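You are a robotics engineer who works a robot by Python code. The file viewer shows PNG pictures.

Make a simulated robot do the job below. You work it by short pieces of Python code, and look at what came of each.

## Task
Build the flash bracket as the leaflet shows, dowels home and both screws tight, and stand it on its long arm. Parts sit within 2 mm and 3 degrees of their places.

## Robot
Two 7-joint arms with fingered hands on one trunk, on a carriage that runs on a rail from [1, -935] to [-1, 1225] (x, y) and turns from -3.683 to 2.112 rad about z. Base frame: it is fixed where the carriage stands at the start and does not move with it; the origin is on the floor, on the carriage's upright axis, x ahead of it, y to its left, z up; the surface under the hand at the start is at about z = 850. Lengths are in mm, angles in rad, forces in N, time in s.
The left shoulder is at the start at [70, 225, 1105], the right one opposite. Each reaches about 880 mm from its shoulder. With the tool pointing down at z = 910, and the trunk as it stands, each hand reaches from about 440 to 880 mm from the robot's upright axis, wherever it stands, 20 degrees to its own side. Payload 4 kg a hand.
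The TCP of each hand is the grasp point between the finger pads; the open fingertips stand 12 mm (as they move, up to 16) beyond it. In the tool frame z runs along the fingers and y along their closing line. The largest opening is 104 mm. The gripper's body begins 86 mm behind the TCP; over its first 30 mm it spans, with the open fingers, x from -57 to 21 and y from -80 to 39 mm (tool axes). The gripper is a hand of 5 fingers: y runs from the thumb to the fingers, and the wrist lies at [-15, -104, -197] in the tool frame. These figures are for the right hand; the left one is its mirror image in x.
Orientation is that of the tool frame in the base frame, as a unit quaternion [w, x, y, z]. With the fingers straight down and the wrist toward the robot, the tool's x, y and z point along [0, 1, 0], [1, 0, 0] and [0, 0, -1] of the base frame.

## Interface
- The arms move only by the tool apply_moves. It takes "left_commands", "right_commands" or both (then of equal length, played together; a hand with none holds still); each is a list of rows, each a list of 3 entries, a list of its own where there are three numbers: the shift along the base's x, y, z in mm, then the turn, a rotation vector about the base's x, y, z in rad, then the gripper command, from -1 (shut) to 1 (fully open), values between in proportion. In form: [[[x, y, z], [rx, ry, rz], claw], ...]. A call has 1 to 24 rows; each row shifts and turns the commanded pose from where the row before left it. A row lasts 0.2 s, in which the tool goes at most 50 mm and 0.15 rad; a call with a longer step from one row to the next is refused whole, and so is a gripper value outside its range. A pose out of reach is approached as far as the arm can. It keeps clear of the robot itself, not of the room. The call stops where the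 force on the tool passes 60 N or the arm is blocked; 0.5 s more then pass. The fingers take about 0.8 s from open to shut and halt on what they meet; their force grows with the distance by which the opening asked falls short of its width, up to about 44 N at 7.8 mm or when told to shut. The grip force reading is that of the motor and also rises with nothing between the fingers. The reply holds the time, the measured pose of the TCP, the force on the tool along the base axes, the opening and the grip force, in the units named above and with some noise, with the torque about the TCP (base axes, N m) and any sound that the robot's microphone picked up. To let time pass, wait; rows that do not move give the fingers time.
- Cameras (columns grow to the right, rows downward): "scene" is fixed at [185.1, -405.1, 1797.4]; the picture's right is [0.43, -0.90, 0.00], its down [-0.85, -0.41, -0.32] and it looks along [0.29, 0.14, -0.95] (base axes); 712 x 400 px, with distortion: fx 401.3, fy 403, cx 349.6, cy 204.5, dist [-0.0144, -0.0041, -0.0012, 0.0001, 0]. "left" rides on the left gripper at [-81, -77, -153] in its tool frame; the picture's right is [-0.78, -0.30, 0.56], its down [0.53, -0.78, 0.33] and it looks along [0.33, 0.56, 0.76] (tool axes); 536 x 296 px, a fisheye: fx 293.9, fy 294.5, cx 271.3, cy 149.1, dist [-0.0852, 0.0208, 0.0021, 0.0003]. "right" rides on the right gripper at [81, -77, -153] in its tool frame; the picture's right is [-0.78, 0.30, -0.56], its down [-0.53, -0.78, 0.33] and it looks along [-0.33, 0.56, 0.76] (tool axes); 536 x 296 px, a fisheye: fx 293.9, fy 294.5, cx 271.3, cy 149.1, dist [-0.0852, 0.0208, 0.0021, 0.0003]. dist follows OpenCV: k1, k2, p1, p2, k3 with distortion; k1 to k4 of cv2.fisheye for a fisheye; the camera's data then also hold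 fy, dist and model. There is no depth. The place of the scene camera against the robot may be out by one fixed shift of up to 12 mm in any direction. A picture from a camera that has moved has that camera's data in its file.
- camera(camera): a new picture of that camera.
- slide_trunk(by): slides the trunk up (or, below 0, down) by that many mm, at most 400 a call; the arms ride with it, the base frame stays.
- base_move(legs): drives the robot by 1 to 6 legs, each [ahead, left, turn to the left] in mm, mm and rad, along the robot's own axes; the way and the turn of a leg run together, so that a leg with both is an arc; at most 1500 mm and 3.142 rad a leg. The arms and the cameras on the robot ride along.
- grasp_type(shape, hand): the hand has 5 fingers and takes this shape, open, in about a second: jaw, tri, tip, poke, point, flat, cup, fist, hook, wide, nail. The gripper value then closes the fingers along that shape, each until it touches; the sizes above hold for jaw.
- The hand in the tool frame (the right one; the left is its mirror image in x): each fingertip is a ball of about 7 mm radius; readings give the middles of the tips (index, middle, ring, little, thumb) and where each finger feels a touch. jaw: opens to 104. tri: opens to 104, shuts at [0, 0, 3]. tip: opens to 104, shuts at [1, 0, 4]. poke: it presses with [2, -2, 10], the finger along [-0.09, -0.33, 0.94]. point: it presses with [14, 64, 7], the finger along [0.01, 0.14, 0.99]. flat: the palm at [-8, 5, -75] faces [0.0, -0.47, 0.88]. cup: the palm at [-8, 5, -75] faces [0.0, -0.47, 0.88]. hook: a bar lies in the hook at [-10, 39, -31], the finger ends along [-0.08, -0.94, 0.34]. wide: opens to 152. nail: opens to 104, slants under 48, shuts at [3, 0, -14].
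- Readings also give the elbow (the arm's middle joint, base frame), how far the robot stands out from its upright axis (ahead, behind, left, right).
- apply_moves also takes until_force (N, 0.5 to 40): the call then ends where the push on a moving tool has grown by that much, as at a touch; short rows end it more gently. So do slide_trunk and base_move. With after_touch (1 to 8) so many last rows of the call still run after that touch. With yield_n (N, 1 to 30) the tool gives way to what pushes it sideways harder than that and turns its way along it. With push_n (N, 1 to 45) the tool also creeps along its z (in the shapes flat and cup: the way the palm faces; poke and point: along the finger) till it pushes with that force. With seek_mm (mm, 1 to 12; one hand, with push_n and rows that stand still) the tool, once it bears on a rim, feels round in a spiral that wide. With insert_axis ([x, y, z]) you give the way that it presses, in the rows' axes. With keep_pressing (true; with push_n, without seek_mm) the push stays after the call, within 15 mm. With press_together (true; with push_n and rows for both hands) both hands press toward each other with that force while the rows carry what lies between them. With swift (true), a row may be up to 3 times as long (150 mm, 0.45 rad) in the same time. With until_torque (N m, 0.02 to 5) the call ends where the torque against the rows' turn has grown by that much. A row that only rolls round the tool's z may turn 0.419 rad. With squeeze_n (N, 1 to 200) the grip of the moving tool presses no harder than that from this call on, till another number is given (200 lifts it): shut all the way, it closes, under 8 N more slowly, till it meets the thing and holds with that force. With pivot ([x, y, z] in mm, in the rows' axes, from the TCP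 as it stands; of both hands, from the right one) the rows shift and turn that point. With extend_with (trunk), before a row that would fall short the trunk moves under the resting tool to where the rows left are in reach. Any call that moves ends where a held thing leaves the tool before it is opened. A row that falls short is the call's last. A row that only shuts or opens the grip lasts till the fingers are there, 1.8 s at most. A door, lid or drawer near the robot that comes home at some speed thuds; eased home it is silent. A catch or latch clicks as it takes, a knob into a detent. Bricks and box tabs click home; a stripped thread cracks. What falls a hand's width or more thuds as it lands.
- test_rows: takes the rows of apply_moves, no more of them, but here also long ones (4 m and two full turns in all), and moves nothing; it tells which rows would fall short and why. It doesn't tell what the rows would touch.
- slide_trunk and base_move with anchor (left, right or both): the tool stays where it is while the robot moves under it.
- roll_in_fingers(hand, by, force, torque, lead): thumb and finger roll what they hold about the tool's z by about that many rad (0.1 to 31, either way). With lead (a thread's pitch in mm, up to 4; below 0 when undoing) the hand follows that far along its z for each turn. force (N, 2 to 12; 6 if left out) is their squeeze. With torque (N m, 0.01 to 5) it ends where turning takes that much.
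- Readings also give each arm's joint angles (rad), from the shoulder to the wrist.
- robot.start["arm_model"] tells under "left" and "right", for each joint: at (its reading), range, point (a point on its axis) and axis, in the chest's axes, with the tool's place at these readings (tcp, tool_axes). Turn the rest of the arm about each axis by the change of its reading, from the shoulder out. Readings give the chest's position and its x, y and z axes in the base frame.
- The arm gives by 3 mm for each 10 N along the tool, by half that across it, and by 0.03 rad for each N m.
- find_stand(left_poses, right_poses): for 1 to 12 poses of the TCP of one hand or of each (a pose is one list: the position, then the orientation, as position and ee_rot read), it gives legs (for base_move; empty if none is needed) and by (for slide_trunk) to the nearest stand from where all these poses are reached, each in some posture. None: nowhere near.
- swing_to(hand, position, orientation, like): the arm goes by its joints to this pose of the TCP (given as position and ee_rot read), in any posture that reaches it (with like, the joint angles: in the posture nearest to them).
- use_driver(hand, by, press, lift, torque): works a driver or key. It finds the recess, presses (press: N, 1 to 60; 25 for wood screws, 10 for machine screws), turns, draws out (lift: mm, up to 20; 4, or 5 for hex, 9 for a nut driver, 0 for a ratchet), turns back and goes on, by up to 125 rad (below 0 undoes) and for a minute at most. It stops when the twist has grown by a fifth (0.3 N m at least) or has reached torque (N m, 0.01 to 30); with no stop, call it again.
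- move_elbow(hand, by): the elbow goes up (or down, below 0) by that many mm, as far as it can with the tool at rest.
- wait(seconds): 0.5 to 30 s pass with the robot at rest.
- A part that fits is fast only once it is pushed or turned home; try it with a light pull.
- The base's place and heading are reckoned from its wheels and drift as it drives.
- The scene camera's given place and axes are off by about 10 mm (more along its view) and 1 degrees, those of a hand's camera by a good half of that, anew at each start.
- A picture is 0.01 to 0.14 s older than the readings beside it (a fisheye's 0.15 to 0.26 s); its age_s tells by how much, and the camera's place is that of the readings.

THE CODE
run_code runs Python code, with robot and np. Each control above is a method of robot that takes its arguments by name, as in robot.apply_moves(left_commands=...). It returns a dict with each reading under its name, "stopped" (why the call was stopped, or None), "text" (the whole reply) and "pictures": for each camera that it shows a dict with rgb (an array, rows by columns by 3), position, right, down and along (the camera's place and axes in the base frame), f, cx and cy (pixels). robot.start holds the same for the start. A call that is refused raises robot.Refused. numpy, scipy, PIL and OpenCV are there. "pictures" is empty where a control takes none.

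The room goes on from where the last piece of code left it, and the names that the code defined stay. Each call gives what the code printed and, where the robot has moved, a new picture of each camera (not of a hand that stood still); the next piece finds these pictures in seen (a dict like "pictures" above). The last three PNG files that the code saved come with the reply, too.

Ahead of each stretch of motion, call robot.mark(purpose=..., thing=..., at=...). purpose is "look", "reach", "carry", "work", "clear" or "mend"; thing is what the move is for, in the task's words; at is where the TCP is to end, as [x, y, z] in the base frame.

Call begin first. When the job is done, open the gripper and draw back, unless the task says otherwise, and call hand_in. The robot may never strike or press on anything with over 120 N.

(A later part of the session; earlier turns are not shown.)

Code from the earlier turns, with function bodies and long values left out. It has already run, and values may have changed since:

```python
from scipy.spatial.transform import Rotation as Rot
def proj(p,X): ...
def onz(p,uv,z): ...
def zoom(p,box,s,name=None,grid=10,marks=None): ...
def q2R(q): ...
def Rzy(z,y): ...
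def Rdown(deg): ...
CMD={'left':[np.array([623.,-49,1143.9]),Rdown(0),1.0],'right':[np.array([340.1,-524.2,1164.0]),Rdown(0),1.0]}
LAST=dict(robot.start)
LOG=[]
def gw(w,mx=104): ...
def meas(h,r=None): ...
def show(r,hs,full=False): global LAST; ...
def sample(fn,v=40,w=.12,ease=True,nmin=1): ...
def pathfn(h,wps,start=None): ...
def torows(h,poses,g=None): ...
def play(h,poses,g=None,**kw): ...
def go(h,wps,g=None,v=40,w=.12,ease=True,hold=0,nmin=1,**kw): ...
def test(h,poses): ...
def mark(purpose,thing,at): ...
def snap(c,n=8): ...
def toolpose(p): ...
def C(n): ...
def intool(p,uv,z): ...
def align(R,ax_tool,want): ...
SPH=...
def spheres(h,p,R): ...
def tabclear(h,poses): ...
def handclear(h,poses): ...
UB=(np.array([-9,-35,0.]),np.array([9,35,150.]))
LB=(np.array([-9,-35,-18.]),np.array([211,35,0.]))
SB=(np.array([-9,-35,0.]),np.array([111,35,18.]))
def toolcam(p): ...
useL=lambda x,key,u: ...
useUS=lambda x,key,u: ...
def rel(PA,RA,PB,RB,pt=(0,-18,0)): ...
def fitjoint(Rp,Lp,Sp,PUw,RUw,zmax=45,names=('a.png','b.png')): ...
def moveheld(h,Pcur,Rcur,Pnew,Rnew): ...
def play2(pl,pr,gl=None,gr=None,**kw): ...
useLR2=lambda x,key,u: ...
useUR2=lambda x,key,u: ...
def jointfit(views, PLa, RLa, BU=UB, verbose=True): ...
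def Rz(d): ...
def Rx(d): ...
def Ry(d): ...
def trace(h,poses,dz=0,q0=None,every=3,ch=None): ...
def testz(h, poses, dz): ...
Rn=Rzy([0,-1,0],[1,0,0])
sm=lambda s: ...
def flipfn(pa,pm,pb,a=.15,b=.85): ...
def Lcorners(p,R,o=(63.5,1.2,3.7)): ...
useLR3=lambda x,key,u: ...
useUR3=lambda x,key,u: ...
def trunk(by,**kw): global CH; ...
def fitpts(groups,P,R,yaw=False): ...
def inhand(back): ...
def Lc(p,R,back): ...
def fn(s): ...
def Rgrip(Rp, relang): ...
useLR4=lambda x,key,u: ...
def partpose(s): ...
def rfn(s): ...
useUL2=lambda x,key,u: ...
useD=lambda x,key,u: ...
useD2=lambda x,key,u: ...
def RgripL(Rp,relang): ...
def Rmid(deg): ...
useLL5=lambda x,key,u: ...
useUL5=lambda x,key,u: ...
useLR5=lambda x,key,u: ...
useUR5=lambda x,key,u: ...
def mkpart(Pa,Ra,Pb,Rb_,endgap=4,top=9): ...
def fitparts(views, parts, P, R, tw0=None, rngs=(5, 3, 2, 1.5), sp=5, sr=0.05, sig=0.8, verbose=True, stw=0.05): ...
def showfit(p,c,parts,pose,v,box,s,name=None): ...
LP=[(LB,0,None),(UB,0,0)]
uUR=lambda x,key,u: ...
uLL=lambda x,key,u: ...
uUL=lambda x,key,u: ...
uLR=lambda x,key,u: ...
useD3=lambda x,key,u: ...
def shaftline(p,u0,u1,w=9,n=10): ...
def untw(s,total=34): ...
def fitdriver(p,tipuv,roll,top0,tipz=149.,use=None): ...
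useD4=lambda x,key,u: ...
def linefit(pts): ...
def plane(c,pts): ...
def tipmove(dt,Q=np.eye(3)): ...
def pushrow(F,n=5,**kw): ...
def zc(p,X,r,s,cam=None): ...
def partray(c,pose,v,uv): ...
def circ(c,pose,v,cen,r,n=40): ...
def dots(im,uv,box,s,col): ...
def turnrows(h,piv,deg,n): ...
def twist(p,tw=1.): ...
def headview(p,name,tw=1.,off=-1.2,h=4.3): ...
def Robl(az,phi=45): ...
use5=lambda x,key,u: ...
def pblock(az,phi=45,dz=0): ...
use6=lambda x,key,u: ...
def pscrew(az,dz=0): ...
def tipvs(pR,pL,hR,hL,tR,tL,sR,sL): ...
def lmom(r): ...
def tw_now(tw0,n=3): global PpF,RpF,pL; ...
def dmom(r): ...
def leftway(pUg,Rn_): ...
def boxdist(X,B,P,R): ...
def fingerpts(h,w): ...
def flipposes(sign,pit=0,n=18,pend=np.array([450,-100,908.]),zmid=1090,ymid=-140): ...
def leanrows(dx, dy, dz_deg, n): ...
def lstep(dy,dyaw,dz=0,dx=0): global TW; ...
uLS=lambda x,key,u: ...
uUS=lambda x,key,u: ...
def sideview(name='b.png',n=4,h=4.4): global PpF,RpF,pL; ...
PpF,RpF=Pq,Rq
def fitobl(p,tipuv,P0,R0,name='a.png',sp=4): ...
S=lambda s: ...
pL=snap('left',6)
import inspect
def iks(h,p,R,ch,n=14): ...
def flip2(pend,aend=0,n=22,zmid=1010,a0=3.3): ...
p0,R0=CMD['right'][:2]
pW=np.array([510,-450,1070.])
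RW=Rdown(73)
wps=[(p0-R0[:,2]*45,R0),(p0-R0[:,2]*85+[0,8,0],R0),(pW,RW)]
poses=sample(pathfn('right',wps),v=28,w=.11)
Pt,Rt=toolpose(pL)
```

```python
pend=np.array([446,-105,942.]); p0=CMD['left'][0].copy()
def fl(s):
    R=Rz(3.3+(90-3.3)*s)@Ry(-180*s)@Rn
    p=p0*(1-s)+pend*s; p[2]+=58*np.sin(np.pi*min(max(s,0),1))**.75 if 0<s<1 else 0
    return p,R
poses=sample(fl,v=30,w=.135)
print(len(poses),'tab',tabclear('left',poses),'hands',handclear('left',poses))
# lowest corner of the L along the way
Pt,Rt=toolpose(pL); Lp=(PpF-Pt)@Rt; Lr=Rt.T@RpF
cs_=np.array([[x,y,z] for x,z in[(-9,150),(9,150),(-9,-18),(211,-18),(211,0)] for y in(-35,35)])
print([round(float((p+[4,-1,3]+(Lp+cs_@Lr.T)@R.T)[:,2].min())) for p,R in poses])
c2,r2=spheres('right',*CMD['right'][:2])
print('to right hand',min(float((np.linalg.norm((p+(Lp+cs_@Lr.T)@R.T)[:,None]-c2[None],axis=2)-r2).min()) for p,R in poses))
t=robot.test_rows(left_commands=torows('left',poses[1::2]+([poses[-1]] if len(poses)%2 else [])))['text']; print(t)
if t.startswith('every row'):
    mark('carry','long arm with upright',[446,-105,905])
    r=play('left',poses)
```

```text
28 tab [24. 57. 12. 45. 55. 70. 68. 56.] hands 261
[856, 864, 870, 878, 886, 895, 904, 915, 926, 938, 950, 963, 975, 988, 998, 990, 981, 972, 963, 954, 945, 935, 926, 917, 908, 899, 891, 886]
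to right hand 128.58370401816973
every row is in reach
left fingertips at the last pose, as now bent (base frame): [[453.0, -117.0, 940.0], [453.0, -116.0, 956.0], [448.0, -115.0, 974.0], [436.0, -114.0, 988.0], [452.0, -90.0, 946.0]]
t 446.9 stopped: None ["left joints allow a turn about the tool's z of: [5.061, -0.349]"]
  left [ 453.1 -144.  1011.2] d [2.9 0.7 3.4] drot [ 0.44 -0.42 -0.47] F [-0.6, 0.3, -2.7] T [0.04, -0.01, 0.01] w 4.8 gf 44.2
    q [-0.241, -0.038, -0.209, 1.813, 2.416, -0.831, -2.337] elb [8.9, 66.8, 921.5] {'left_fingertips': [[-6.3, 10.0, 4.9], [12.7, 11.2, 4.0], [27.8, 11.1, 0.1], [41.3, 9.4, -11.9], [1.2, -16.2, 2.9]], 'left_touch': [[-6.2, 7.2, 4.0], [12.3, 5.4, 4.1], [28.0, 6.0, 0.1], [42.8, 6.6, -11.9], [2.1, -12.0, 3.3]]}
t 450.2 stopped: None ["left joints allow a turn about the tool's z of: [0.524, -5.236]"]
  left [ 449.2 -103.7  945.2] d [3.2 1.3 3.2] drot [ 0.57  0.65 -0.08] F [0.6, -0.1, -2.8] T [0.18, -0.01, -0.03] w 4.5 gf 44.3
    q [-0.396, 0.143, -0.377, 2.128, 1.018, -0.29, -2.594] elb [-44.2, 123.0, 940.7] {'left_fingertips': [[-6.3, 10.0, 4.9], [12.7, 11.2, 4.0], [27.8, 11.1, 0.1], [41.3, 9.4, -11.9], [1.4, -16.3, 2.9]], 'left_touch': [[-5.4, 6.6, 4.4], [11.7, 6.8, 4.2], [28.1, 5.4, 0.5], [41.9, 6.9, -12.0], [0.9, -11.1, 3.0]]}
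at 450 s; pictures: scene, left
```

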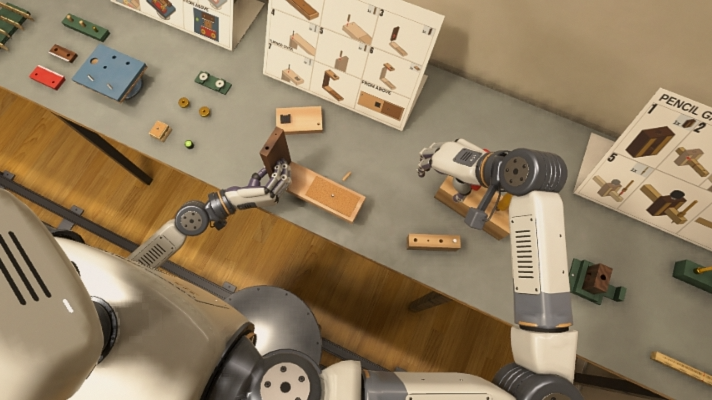

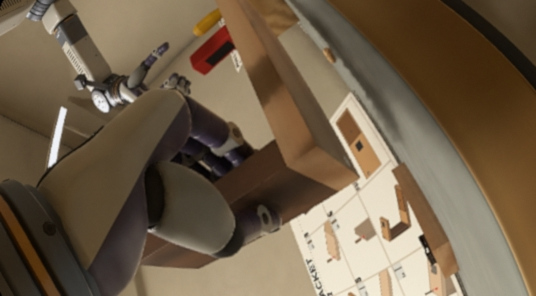

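```python
pL=snap('left',4); cL=C(pL); Pt,Rt=toolpose(pL)
P0=Pt+Rt@Lp; R0=Rt@Lr
(PL,RL),ps=fitparts([(cL,pL['rgb'],[uLS,uUS],.5)],LP,P0,R0,tw0=[0],rngs=(10,8,5,3,2,1.5),sr=.15)
print(PL,RL.round(3)); print('in tool',(PL-Pt)@Rt,(Rt.T@RL).round(3))
showfit(pL,cL,LP,ps,0,(100,0,420,296),3.5,'a.png')
pR=snap('right',4); showfit(pR,C(pR),LP,ps,None,(60,0,330,150),4.5,'b.png')
pS_=snap('scene',4); showfit(pS_,C(pS_),LP,ps,None,(230,100,390,240),7,'c.png')
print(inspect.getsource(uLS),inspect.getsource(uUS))
```

```text
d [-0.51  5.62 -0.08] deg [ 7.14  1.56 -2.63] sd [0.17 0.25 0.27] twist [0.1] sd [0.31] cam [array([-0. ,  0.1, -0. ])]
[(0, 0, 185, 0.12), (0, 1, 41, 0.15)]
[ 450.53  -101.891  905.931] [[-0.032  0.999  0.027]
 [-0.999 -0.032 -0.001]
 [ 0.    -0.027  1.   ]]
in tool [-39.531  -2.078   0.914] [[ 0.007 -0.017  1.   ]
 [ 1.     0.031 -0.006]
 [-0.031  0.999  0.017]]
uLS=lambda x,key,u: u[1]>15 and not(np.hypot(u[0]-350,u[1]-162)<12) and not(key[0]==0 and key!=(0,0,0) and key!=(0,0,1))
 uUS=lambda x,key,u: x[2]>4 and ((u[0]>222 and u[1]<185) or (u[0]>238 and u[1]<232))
at 450 s; pictures: a.png, b.png, c.png
```

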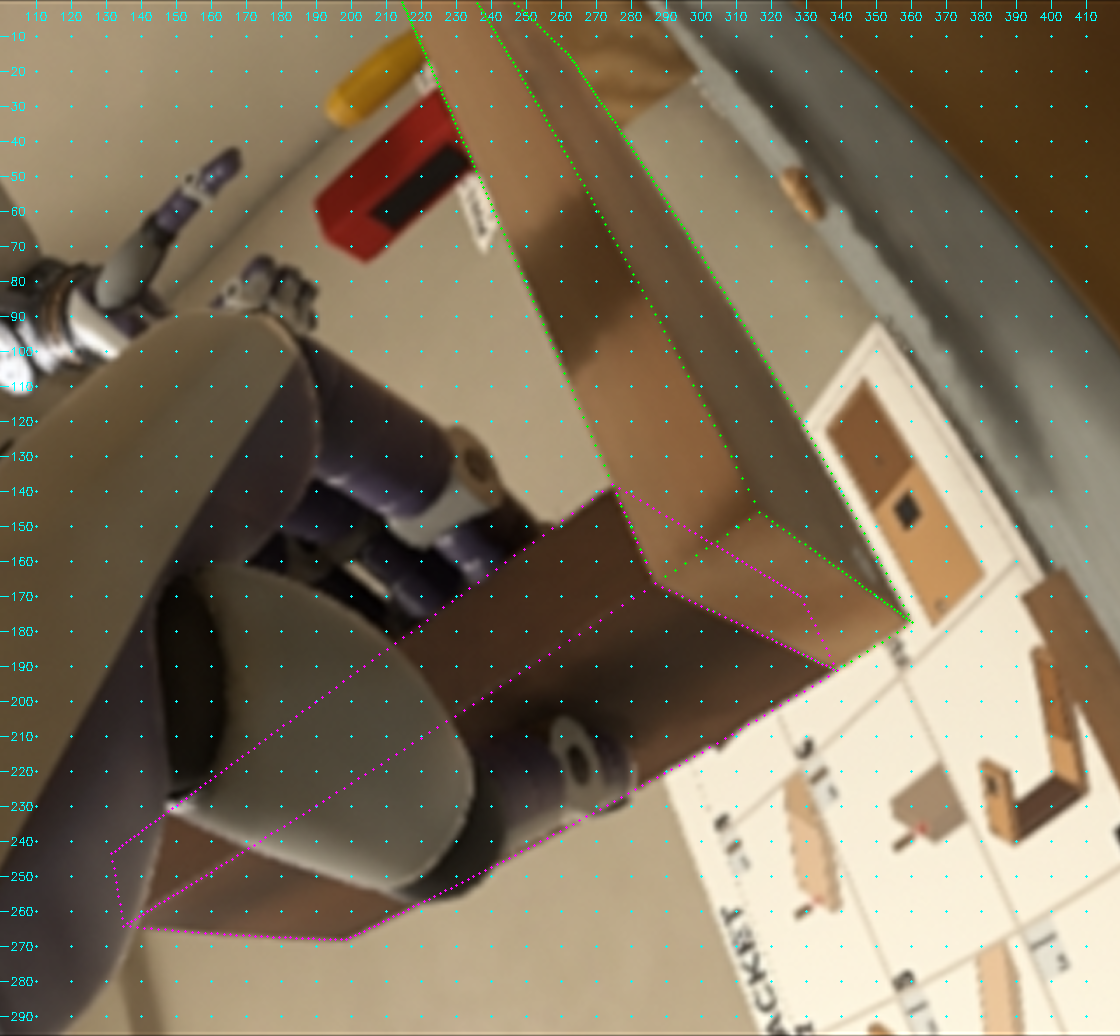

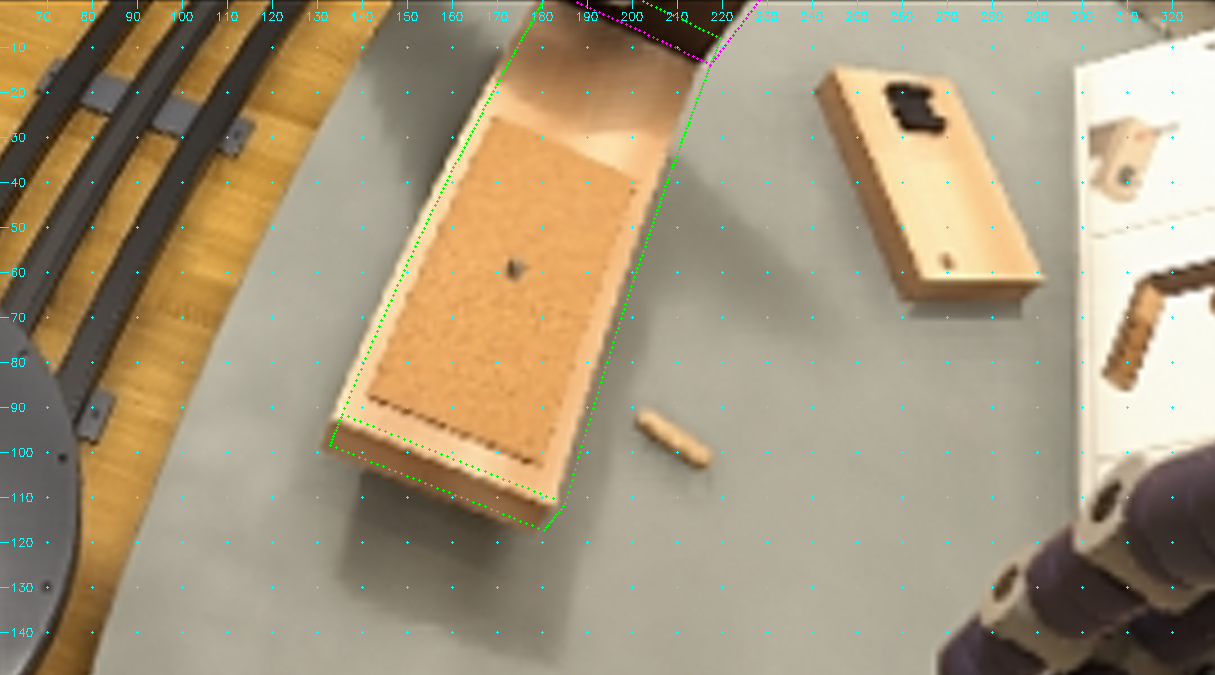

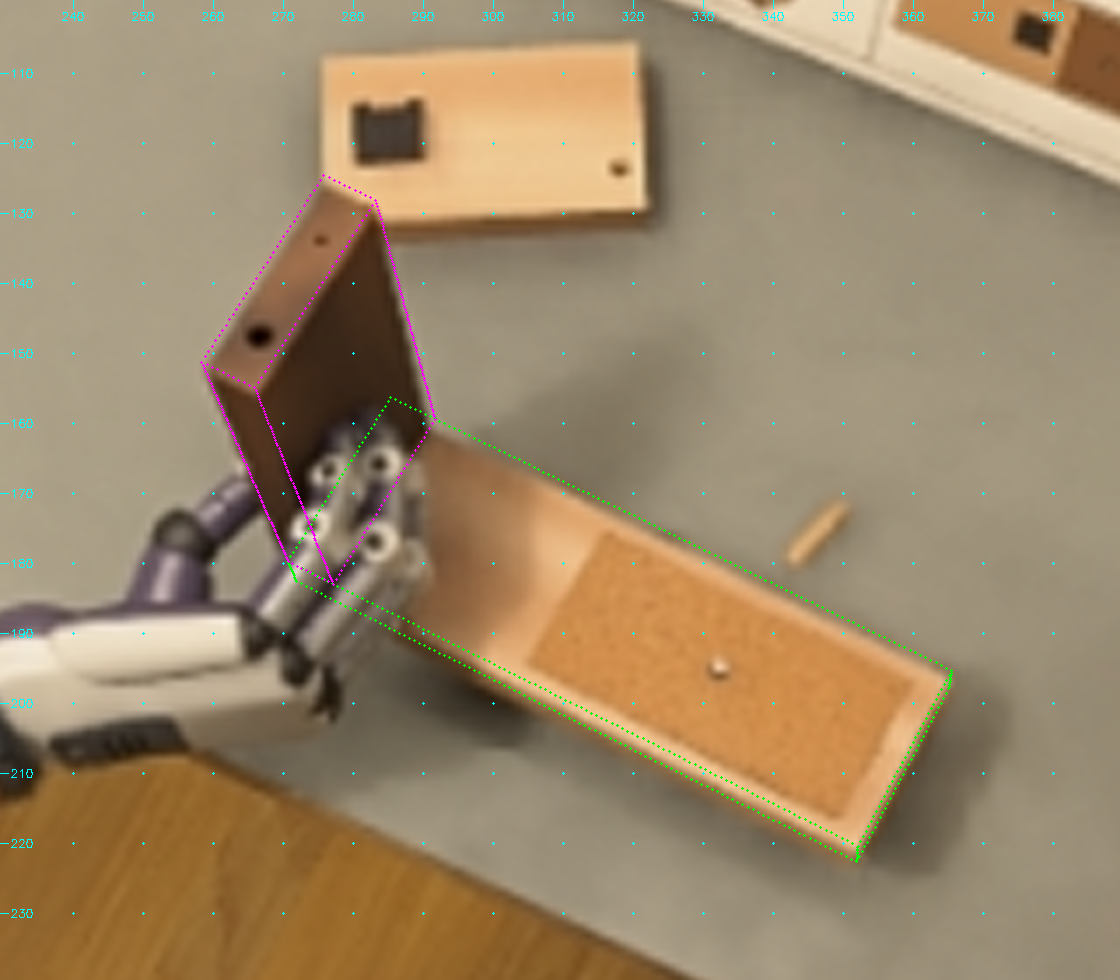

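```python
Rl=align(RL,[0,0,1],[0,0,1]); 
tg=moveheld('left',PL,RL,np.array([PL[0],PL[1],867.6+5]),Rl); print(tg[0])
r=go('left',[tg],v=12,w=.02)
p0,R0=CMD['left'][:2]
r=play('left',[(p0+[0,0,-z],R0) for z in np.arange(1.5,12,1.5)],until_force=6)
```

```text
[ 445.024 -104.979  908.535]
t 451.9 stopped: None ["left joints allow a turn about the tool's z of: [0.524, -6.283]"]
  left [ 449.7 -105.1  910.8] d [ 4.7 -0.1  2.3] drot [ 0.44  0.42 -0.08] F [-1.0, -0.1, -3.6] T [0.19, 0.01, 0.02] w 4.6 gf 44.2
    q [-0.279, 0.363, -0.583, 2.005, 1.129, 0.021, -2.583] elb [-4.4, 194.5, 944.3] {'left_fingertips': [[-6.3, 10.0, 4.9], [12.7, 11.2, 4.0], [27.8, 11.1, 0.1], [41.3, 9.4, -11.9], [1.4, -16.3, 2.9]], 'left_touch': [[-6.1, 7.2, 3.3], [12.0, 6.1, 4.0], [26.9, 5.8, 0.2], [41.9, 6.3, -12.4], [1.1, -10.9, 2.9]]}
t 453.7 stopped: stopped in row 6 (left hand): the force on the tool changed by as much as was asked; the commanded pose now lies on the row's line, as far along as the tool got ["left joints allow a turn about the tool's z of: [0.524, -6.283]", "stopped in row 6 (left hand): the force on the tool changed by as much as was asked; the commanded pose now lies on the row's line, as far along as the tool got"]
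  left [ 447.8 -103.7  906.2] d [2.8 1.3 8.2] drot [0.52 0.42 0.01] F [-0.6, 0.2, 0.9] T [0.25, -0.01, 0.0] w 4.6 gf 43.9
    q [-0.265, 0.382, -0.606, 1.993, 1.127, 0.051, -2.569] elb [1.5, 200.0, 946.4] {'left_fingertips': [[-6.3, 10.0, 4.9], [12.7, 11.2, 4.0], [27.8, 11.1, 0.1], [43.2, 10.4, -12.7], [1.4, -16.3, 2.9]], 'left_touch': [[-6.2, 7.1, 3.9], [12.4, 6.6, 4.3], [28.2, 6.4, -0.1], [42.8, 6.0, -11.9], [0.2, -10.6, 2.5]]}
at 454 s; pictures: scene, left
```

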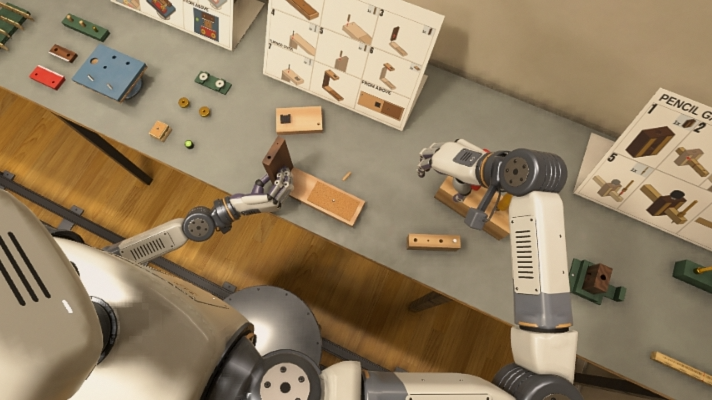

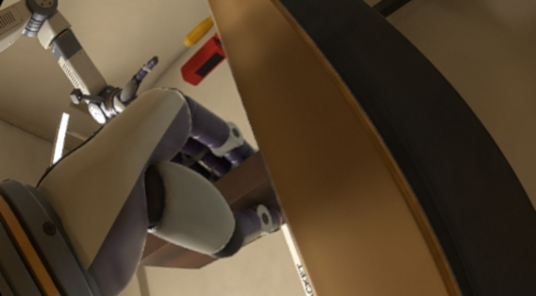

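```python
pm,Rm=meas('left'); CMD['left'][0][2]=pm[2]-2.6; print(CMD['left'][0])
Lp=(PL-Pt)@Rt; Lr=Rt.T@RL
pL=snap('left',4); cL=C(pL); Pt,Rt=toolpose(pL); pR=snap('right',4); pS_=snap('scene',6)
P0=Pt+Rt@Lp; R0=Rt@Lr; print(P0,R0.round(3))
uU2=lambda x,key,u: x[2]>35 and ((u[0]>222 and u[1]<185 and u[0]<255) or (u[1]>250 and u[0]>148) or (u[0]>240 and u[1]>236))
uLR=lambda x,key,u: x[0]>50
uUSc=lambda x,key,u: x[2]>100
(PL,RL),ps=fitparts([(cL,pL['rgb'],[None,uU2],1.),(C(pR),pR['rgb'],[uLR,None],2.),(C(pS_),pS_['rgb'],[uLR,uUSc],3.)],LP,P0,R0,tw0=[0],rngs=(3,2,1.5),stw=.003)
print(PL,RL.round(3))
showfit(pL,cL,LP,ps,0,(100,100,320,296),4.5,'a.png')
showfit(pR,C(pR),LP,ps,1,(60,0,330,150),4.5,'b.png')
showfit(pS_,C(pS_),LP,ps,2,(230,100,390,240),7,'c.png');
```

```text
[ 445.024 -104.979  903.6  ]
[ 451.944 -101.6    869.698] [[-0.03   1.    -0.004]
 [-1.    -0.03  -0.001]
 [-0.001  0.004  1.   ]]
d [-3.84  0.84 -1.11] deg [0.3  0.55 0.29] sd [0.25 0.24 0.14] twist [0.14] sd [0.15] cam [array([ 0.2,  0.6, -0.1]), array([-1.3, -1.9,  0.3]), array([-0.2, -1. , -0.3])]
[(0, 1, 61, 0.09), (1, 0, 238, 0.08), (2, 0, 239, 0.14), (2, 1, 132, 0.1)]
[ 448.1   -100.764  868.584] [[-0.025  1.     0.005]
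 [-1.    -0.025 -0.006]
 [-0.006 -0.005  1.   ]]
at 454 s; pictures: a.png, b.png, c.png
```

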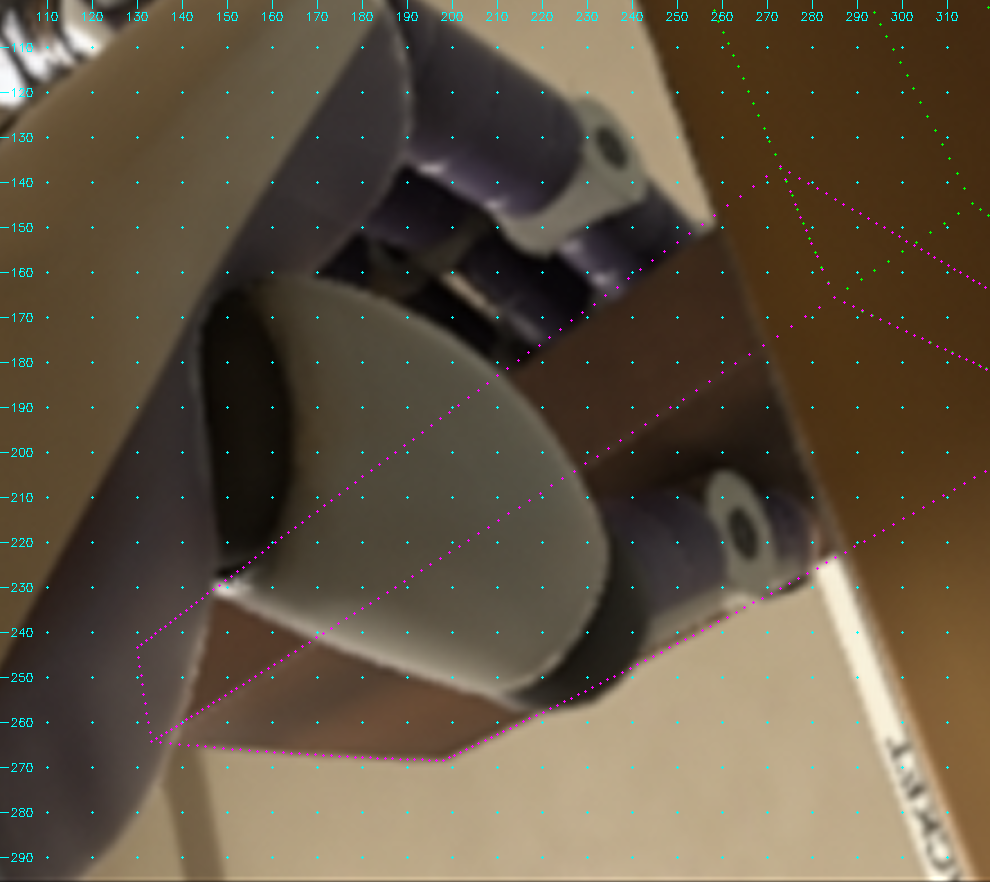

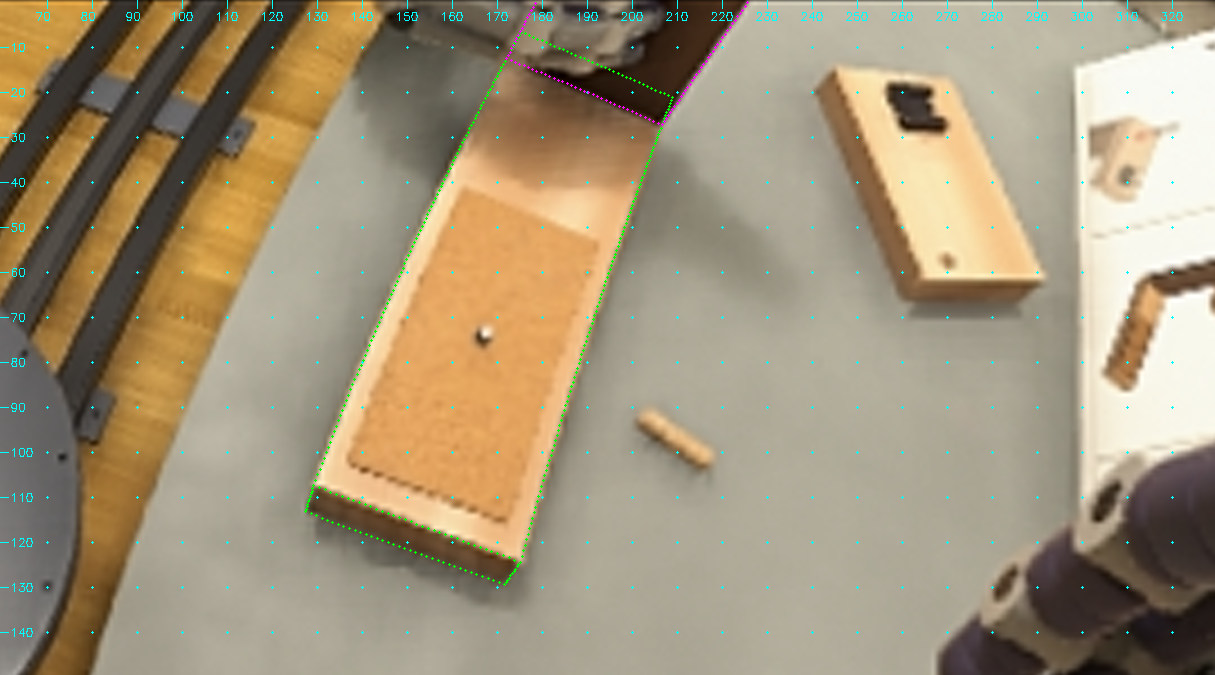

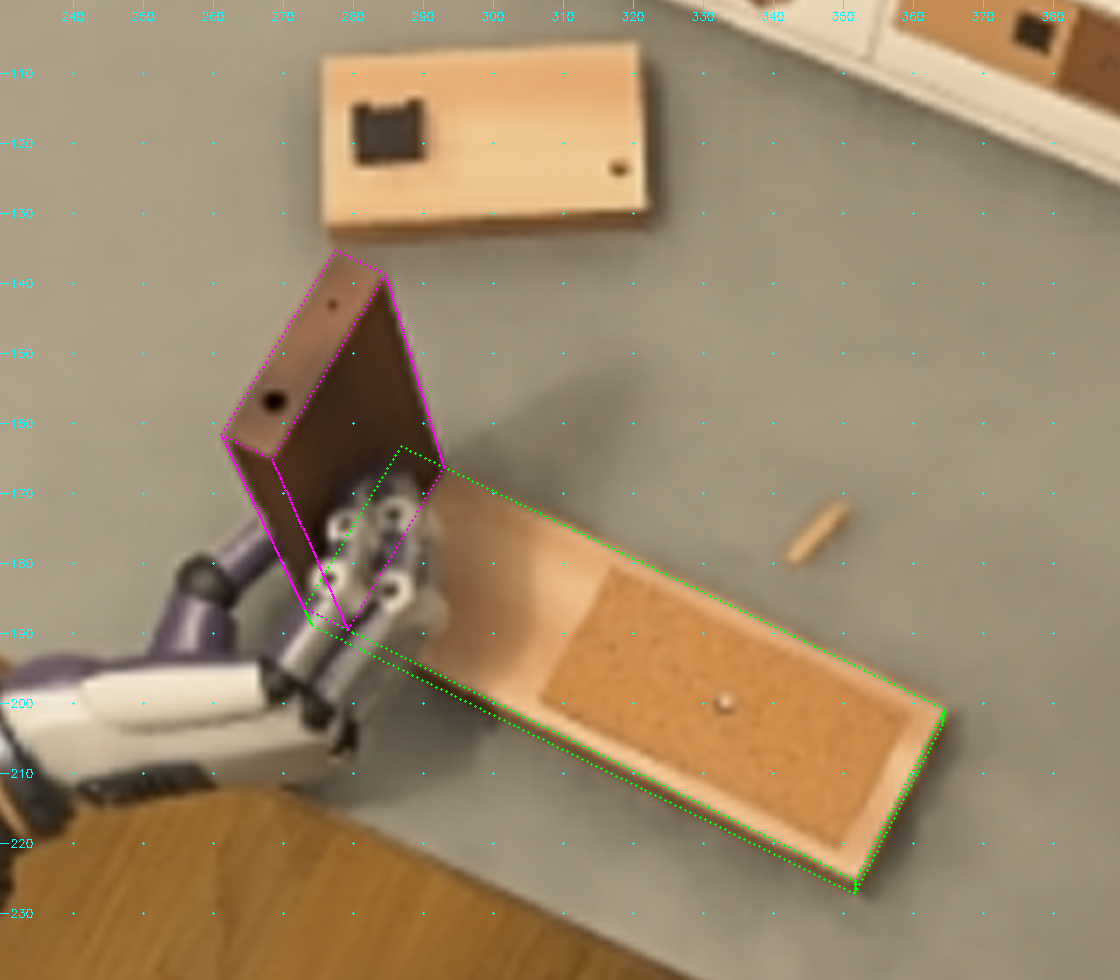

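```python
piv=np.array([445,-95,847.]); p0,R0=CMD['left'][:2]
poses=[(piv+Rx(a)@(p0-piv)+[0,0,-.7*a],Rx(a)@R0) for a in(.4,.8,1.1)]; poses+=[poses[-1]]*2
r=play('left',poses)
```

```text
t 454.8 stopped: None ["left joints allow a turn about the tool's z of: [0.524, -6.283]"]
  left [ 447.6 -106.   907.9] d [2.6 0.1 5.3] drot [0.39 0.25 0.18] F [-0.4, 2.8, 3.5] T [0.17, 0.04, 0.04] w 5.0 gf 44.8
    q [-0.278, 0.361, -0.586, 1.993, 1.114, 0.024, -2.587] elb [-0.1, 195.3, 944.9] {'left_mean force': [0.22, 2.02, 3.06], 'left_fingertips': [[-6.3, 10.0, 4.9], [12.7, 11.2, 4.0], [28.4, 10.3, 0.1], [43.2, 10.4, -12.7], [1.4, -16.3, 2.9]], 'left_touch': [[-5.9, 6.4, 4.3], [12.1, 6.7, 4.2], [27.3, 6.3, 0.0], [42.9, 5.5, -11.8], [1.0, -11.1, 1.6]]}
at 455 s; pictures: scene
```

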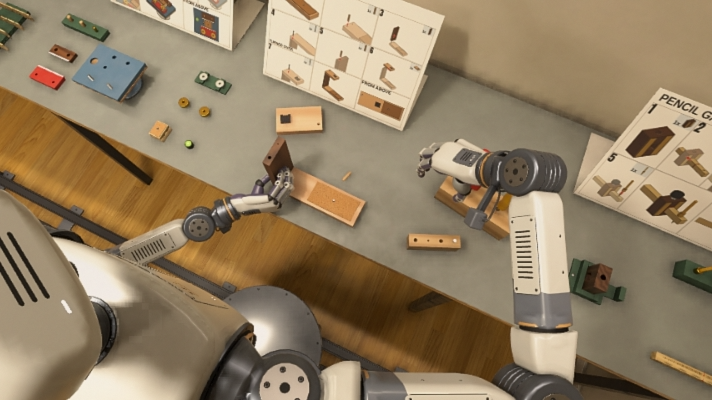

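```python
pR=snap('right',6); pS_=snap('scene',8)
zoom(pR,(195,83,225,111),25,'a.png',grid=5); zoom(pS_,(335,165,360,187),32,'b.png',grid=5)
print(SPH)
```

```text
[[  81.  -77. -153.   32.]
 [  45.  -85. -165.   15.]
 [ -15. -104. -197.   55.]
 [ -15.  -71. -153.   40.]
 [ -17.  -35. -105.   40.]
 [   0.  -40.  -85.   22.]
 [  10.   25.  -65.   14.]
 [ -45.   20.  -70.   14.]]
at 455 s; pictures: a.png, b.png
```

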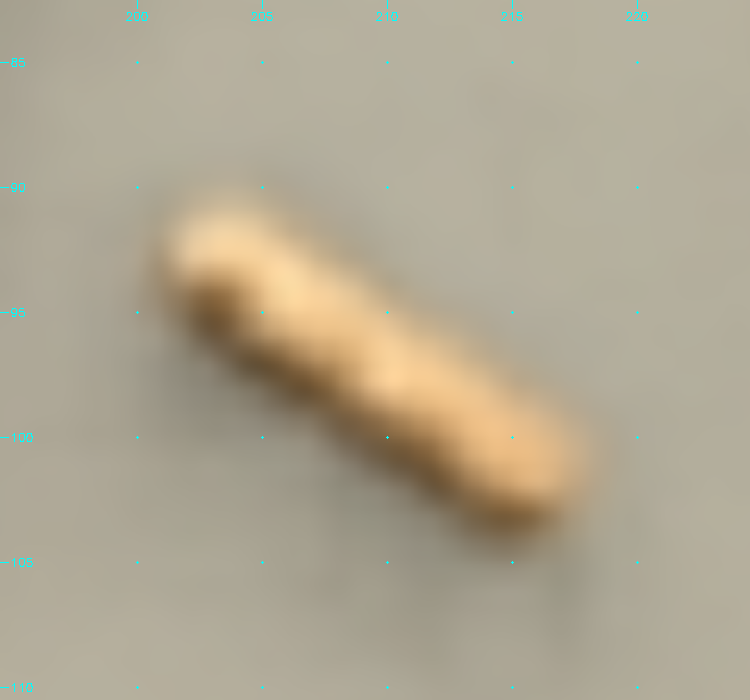

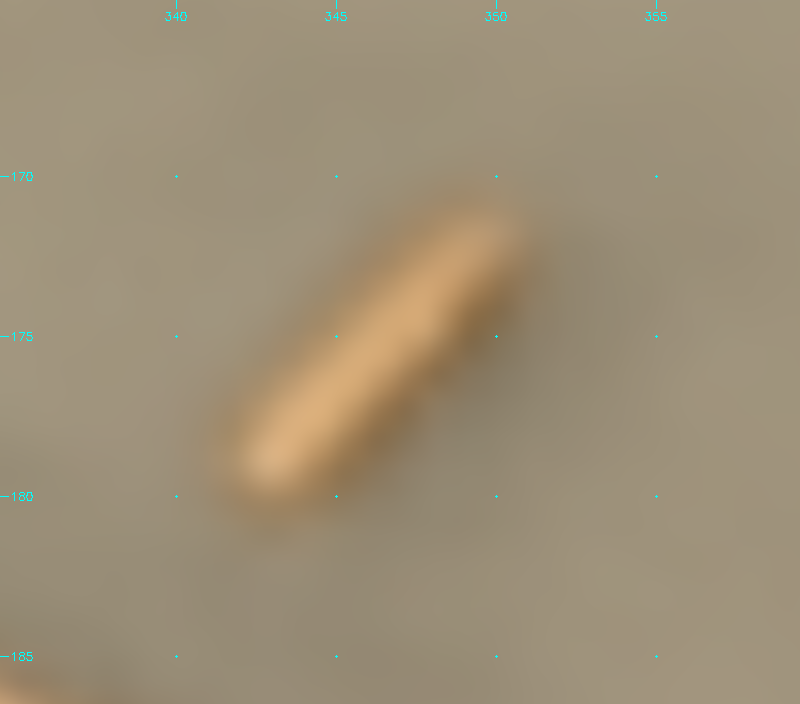

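```python
eR=onz(C(pR),[(201.6,93.0),(217.2,102.2)],853.6); eS=onz(C(pS_),[(342.4,179.8),(350.4,171.4)],853.6)
print(eR,eS, eR.mean(0),eS.mean(0))
d=(eR[1]-eR[0])+(eS[1]-eS[0]); d/=np.linalg.norm(d); azd=np.degrees(np.arctan2(d[1],d[0])); print(azd)
Dc=(eR.mean(0)+eS.mean(0))/2
RN=Rdown(azd+90)
pin=Dc-d*4
pN=pin-RN@np.array([3,-1,0.])+[1.5,1.5,0]; pN[2]=872
wps=[(np.array([pN[0]-2,pN[1]-50,950.]),None),(pN,RN)]
poses=sample(pathfn('right',wps),v=35,w=.1)
test('right',poses); print(handclear('right',poses),tabclear('right',poses))
# dry run of the later turn to the hole
Hd=PL+RL@[0,-18,150]; print('hole',Hd)
def Rside(az): 
    a=np.radians(az); return Rzy([np.cos(a),np.sin(a),0],[np.sin(a),-np.cos(a),0])
print(Rside(70).round(2))
for az in(50,70,90):
    R2=Rside(az); p2=Hd+[0,0,30]+R2[:,2]*10
    ps2=sample(pathfn('right',[(pN+[0,0,60],RN),(np.array([480,-210,1040.]),Rot.from_matrix([RN,R2]).mean().as_matrix()),(p2,R2)],start=(pN,RN)))
    print(az,handclear('right',ps2),tabclear('right',ps2)); test('right',poses[::3]+ps2)
```

```text
[[ 507.341 -240.487  853.6  ]
 [ 535.888 -246.441  853.6  ]] [[ 508.428 -238.004  853.6  ]
 [ 537.982 -246.558  853.6  ]] [ 521.614 -243.464  853.6  ] [ 523.205 -242.281  853.6  ]
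-14.02073274351782
every row is in reach
right fingertips at the last pose, as now bent (base frame): [[526.0, -201.0, 867.0], [542.0, -205.0, 868.0], [558.0, -209.0, 871.0], [573.0, -211.0, 885.0], [512.0, -283.0, 869.0]]
106 [143. 172. 164. 135.  87.  85.  73.  78.]
hole [ 430.889 -101.182 1018.677]
[[-0.    0.94  0.34]
 [ 0.   -0.34  0.94]
 [ 1.    0.    0.  ]]
50 41 [161. 190. 159. 153. 105. 103.  91.  96.]
every row is in reach
right fingertips at the last pose, as now bent (base frame): [[471.0, -118.0, 1054.0], [470.0, -119.0, 1037.0], [468.0, -121.0, 1021.0], [460.0, -133.0, 1006.0], [406.0, -66.0, 1048.0]]
70 47 [160. 189. 148. 149. 104. 102.  90.  95.]
every row is in reach
right fingertips at the last pose, as now bent (base frame): [[473.0, -103.0, 1054.0], [473.0, -104.0, 1037.0], [472.0, -107.0, 1021.0], [469.0, -120.0, 1006.0], [394.0, -76.0, 1048.0]]
90 59 [161. 190. 131. 144. 105. 103.  91.  96.]
every row is in reach
right fingertips at the last pose, as now bent (base frame): [[470.0, -88.0, 1054.0], [470.0, -89.0, 1037.0], [470.0, -92.0, 1021.0], [472.0, -106.0, 1006.0], [387.0, -90.0, 1048.0]]
at 455 s; pictures: scene
```

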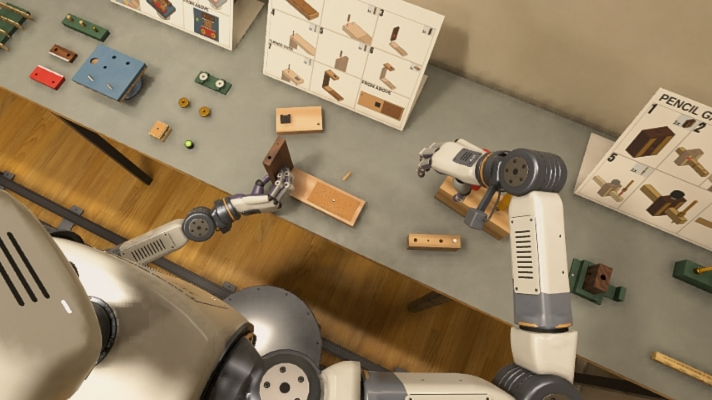

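```python
mark('reach','dowel',[pN[0],pN[1],843])
r=robot.grasp_type(shape='nail',hand='right'); CMD['right'][2]=1.0; show(r,['right'])
n=len(poses); g=list(np.interp(np.arange(n),[0,n-3],[1,gw(20)]))
r=play('right',poses+[poses[-1]],g+[g[-1]])
pR=snap('right',6); zoom(pR,(215,120,315,230),9,'a.png',grid=10)
```

```text
t 455.7 stopped: None []
  right [ 507.7 -452.2 1068.6] d [-2.3 -2.2 -1.4] drot [ 0.02  0.11 -0.49] F [0.4, -0.1, 0.0] T [-0.01, 0.0, -0.02] w 98.5 gf 0.1
    q [1.15, 1.204, -1.011, 1.712, 1.918, -1.306, -0.831] elb [203.4, -676.3, 1211.8] {'right_fingertips': [[-0.8, 57.8, 2.4], [-9.0, -3.8, -42.7], [-25.0, -8.0, -50.1], [-36.1, -9.8, -56.7], [0.2, -59.8, 1.0]]}
t 458.7 stopped: None ["right joints allow a turn about the tool's z of: [3.142, -2.618]"]
  right [ 521.6 -241.   873.6] d [-1.6 -0.8  1.6] drot [ 0.01  0.11 -0.57] F [0.6, 0.1, -0.6] T [-0.01, 0.01, 0.01] w 19.7 gf 0.0
    q [0.948, 0.726, -1.262, 1.641, 1.452, -0.913, -0.583] elb [292.1, -575.7, 1108.0] {'right_fingertips': [[3.5, 15.9, -14.3], [-9.2, -3.9, -47.4], [-25.2, -6.7, -57.0], [-36.2, -7.7, -62.8], [1.4, -16.7, -14.3]]}
at 459 s; pictures: scene, right, a.png
```

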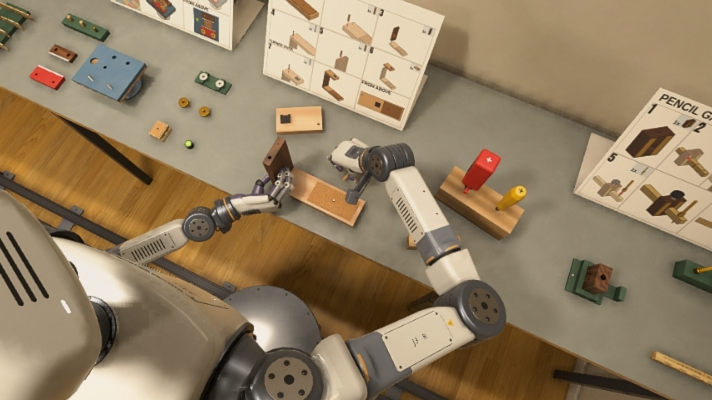

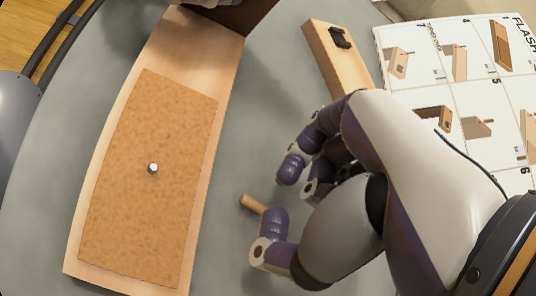

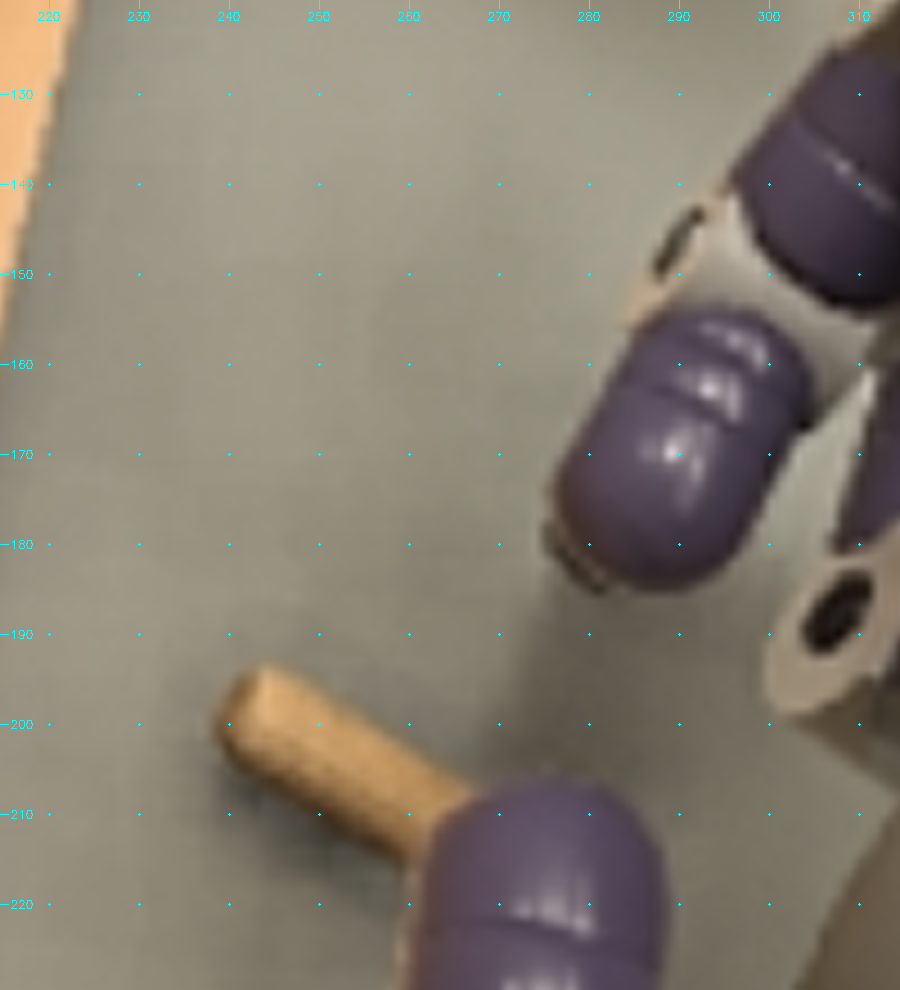

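```python
Pt,Rt=toolpose(pR); zt=Pt[2]-853.6; print(Pt,zt)
# silhouette edges: upper and lower, and the near end's middle
up_=intool(pR,[(246,193.7),(266,207.3)],zt); lo_=intool(pR,[(241,204.5),(259,215.8)],zt); en=intool(pR,[(241.7,198.2)],zt)
print(up_,lo_,en)
tc=toolcam(pR)
m=proj(tc,[[3.5,15.9,-14.3],[1.4,-16.7,-14.3],[2.5,-.4,zt],[13.5,-.4,zt]])
zoom(pR,(225,150,305,230),11,'a.png',grid=10,marks=m);
```

```text
[ 521.927 -240.869  872.558] 18.957525832057513
[[ 9.575  4.543 18.958]
 [-8.124  3.524 18.958]] [[ 9.988 -4.216 18.958]
 [-5.324 -4.749 18.958]] [[11.222  0.013 18.958]]
at 459 s; pictures: a.png
```

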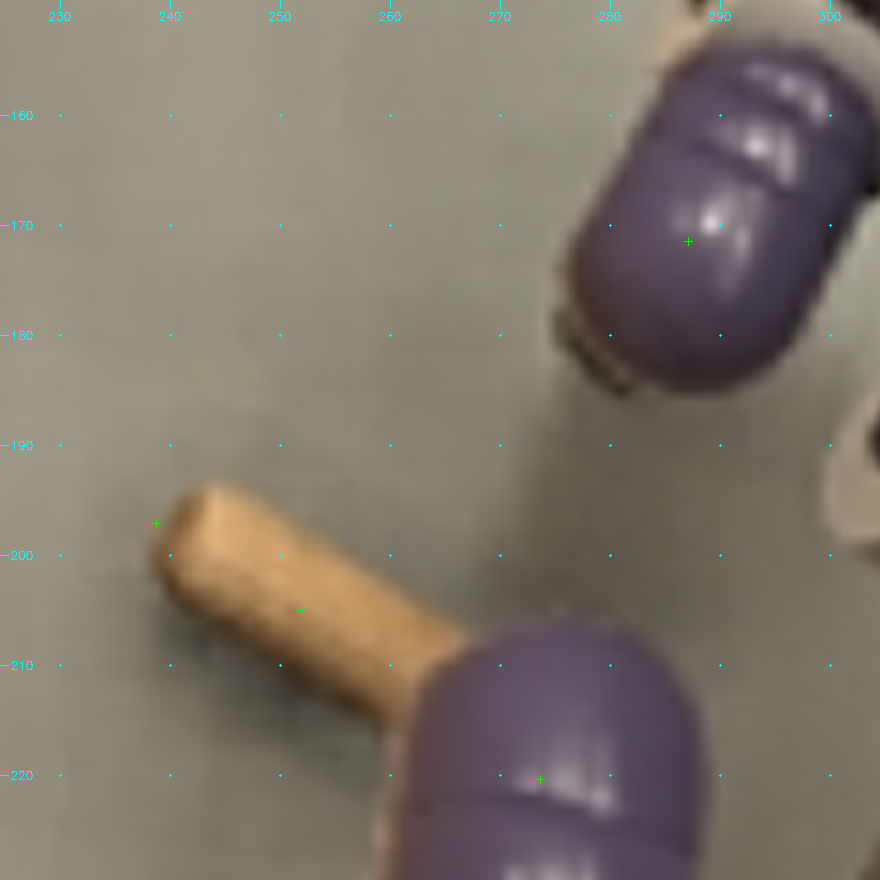

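```python
p0,R0=CMD['right'][:2]
R1=R0@Rot.from_rotvec([0,0,np.radians(2.5)]).as_matrix(); p1=p0+R0@np.array([-2.2,0.3,0]); p1[2]=849
r=go('right',[(p1,R1)],v=8,w=.03)
r=play('right',[(p1+[0,0,-z],R1) for z in np.arange(1.5,13,1.5)],until_force=3)
pR=snap('right',4); zoom(pR,(225,140,315,230),10,'a.png',grid=10);
```

```text
t 460.1 stopped: None ["right joints allow a turn about the tool's z of: [2.269, -2.618]"]
  right [ 522.6 -241.4  848.9] d [-2.8 -1.  -0.1] drot [ 0.15  0.21 -0.27] F [0.3, -0.3, 0.6] T [-0.02, -0.01, 0.01] w 19.6 gf 0.0
    q [0.911, 0.71, -1.271, 1.606, 1.412, -0.866, -0.567] elb [286.8, -573.3, 1099.7] {'right_fingertips': [[2.9, 17.0, -14.5], [-9.2, -3.9, -47.4], [-25.6, -6.6, -54.7], [-35.7, -8.2, -60.8], [2.5, -18.0, -14.6]]}
t 462.0 stopped: stopped in row 7 (right hand): the force on the tool changed by as much as was asked; the commanded pose now lies on the row's line, as far along as the tool got ["right joints allow a turn about the tool's z of: [2.443, -2.618]", "stopped in row 7 (right hand): the force on the tool changed by as much as was asked; the commanded pose now lies on the row's line, as far along as the tool got"]
  right [ 522.8 -241.8  844.7] d [-2.6 -1.4  7.7] drot [ 0.26  0.19 -0.27] F [-0.2, 0.3, 2.1] T [0.01, -0.02, -0.01] w 20.0 gf 0.1
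    q [0.901, 0.707, -1.271, 1.595, 1.412, -0.857, -0.579] elb [286.8, -570.4, 1095.3] {'right_fingertips': [[2.9, 17.0, -14.5], [-9.2, -3.9, -47.4], [-25.6, -6.6, -54.7], [-35.7, -8.2, -60.8], [2.5, -18.0, -14.6]], 'right_touch': [[7.1, 13.3, -7.0], None, None, None, None]}
at 462 s; pictures: scene, right, a.png
```

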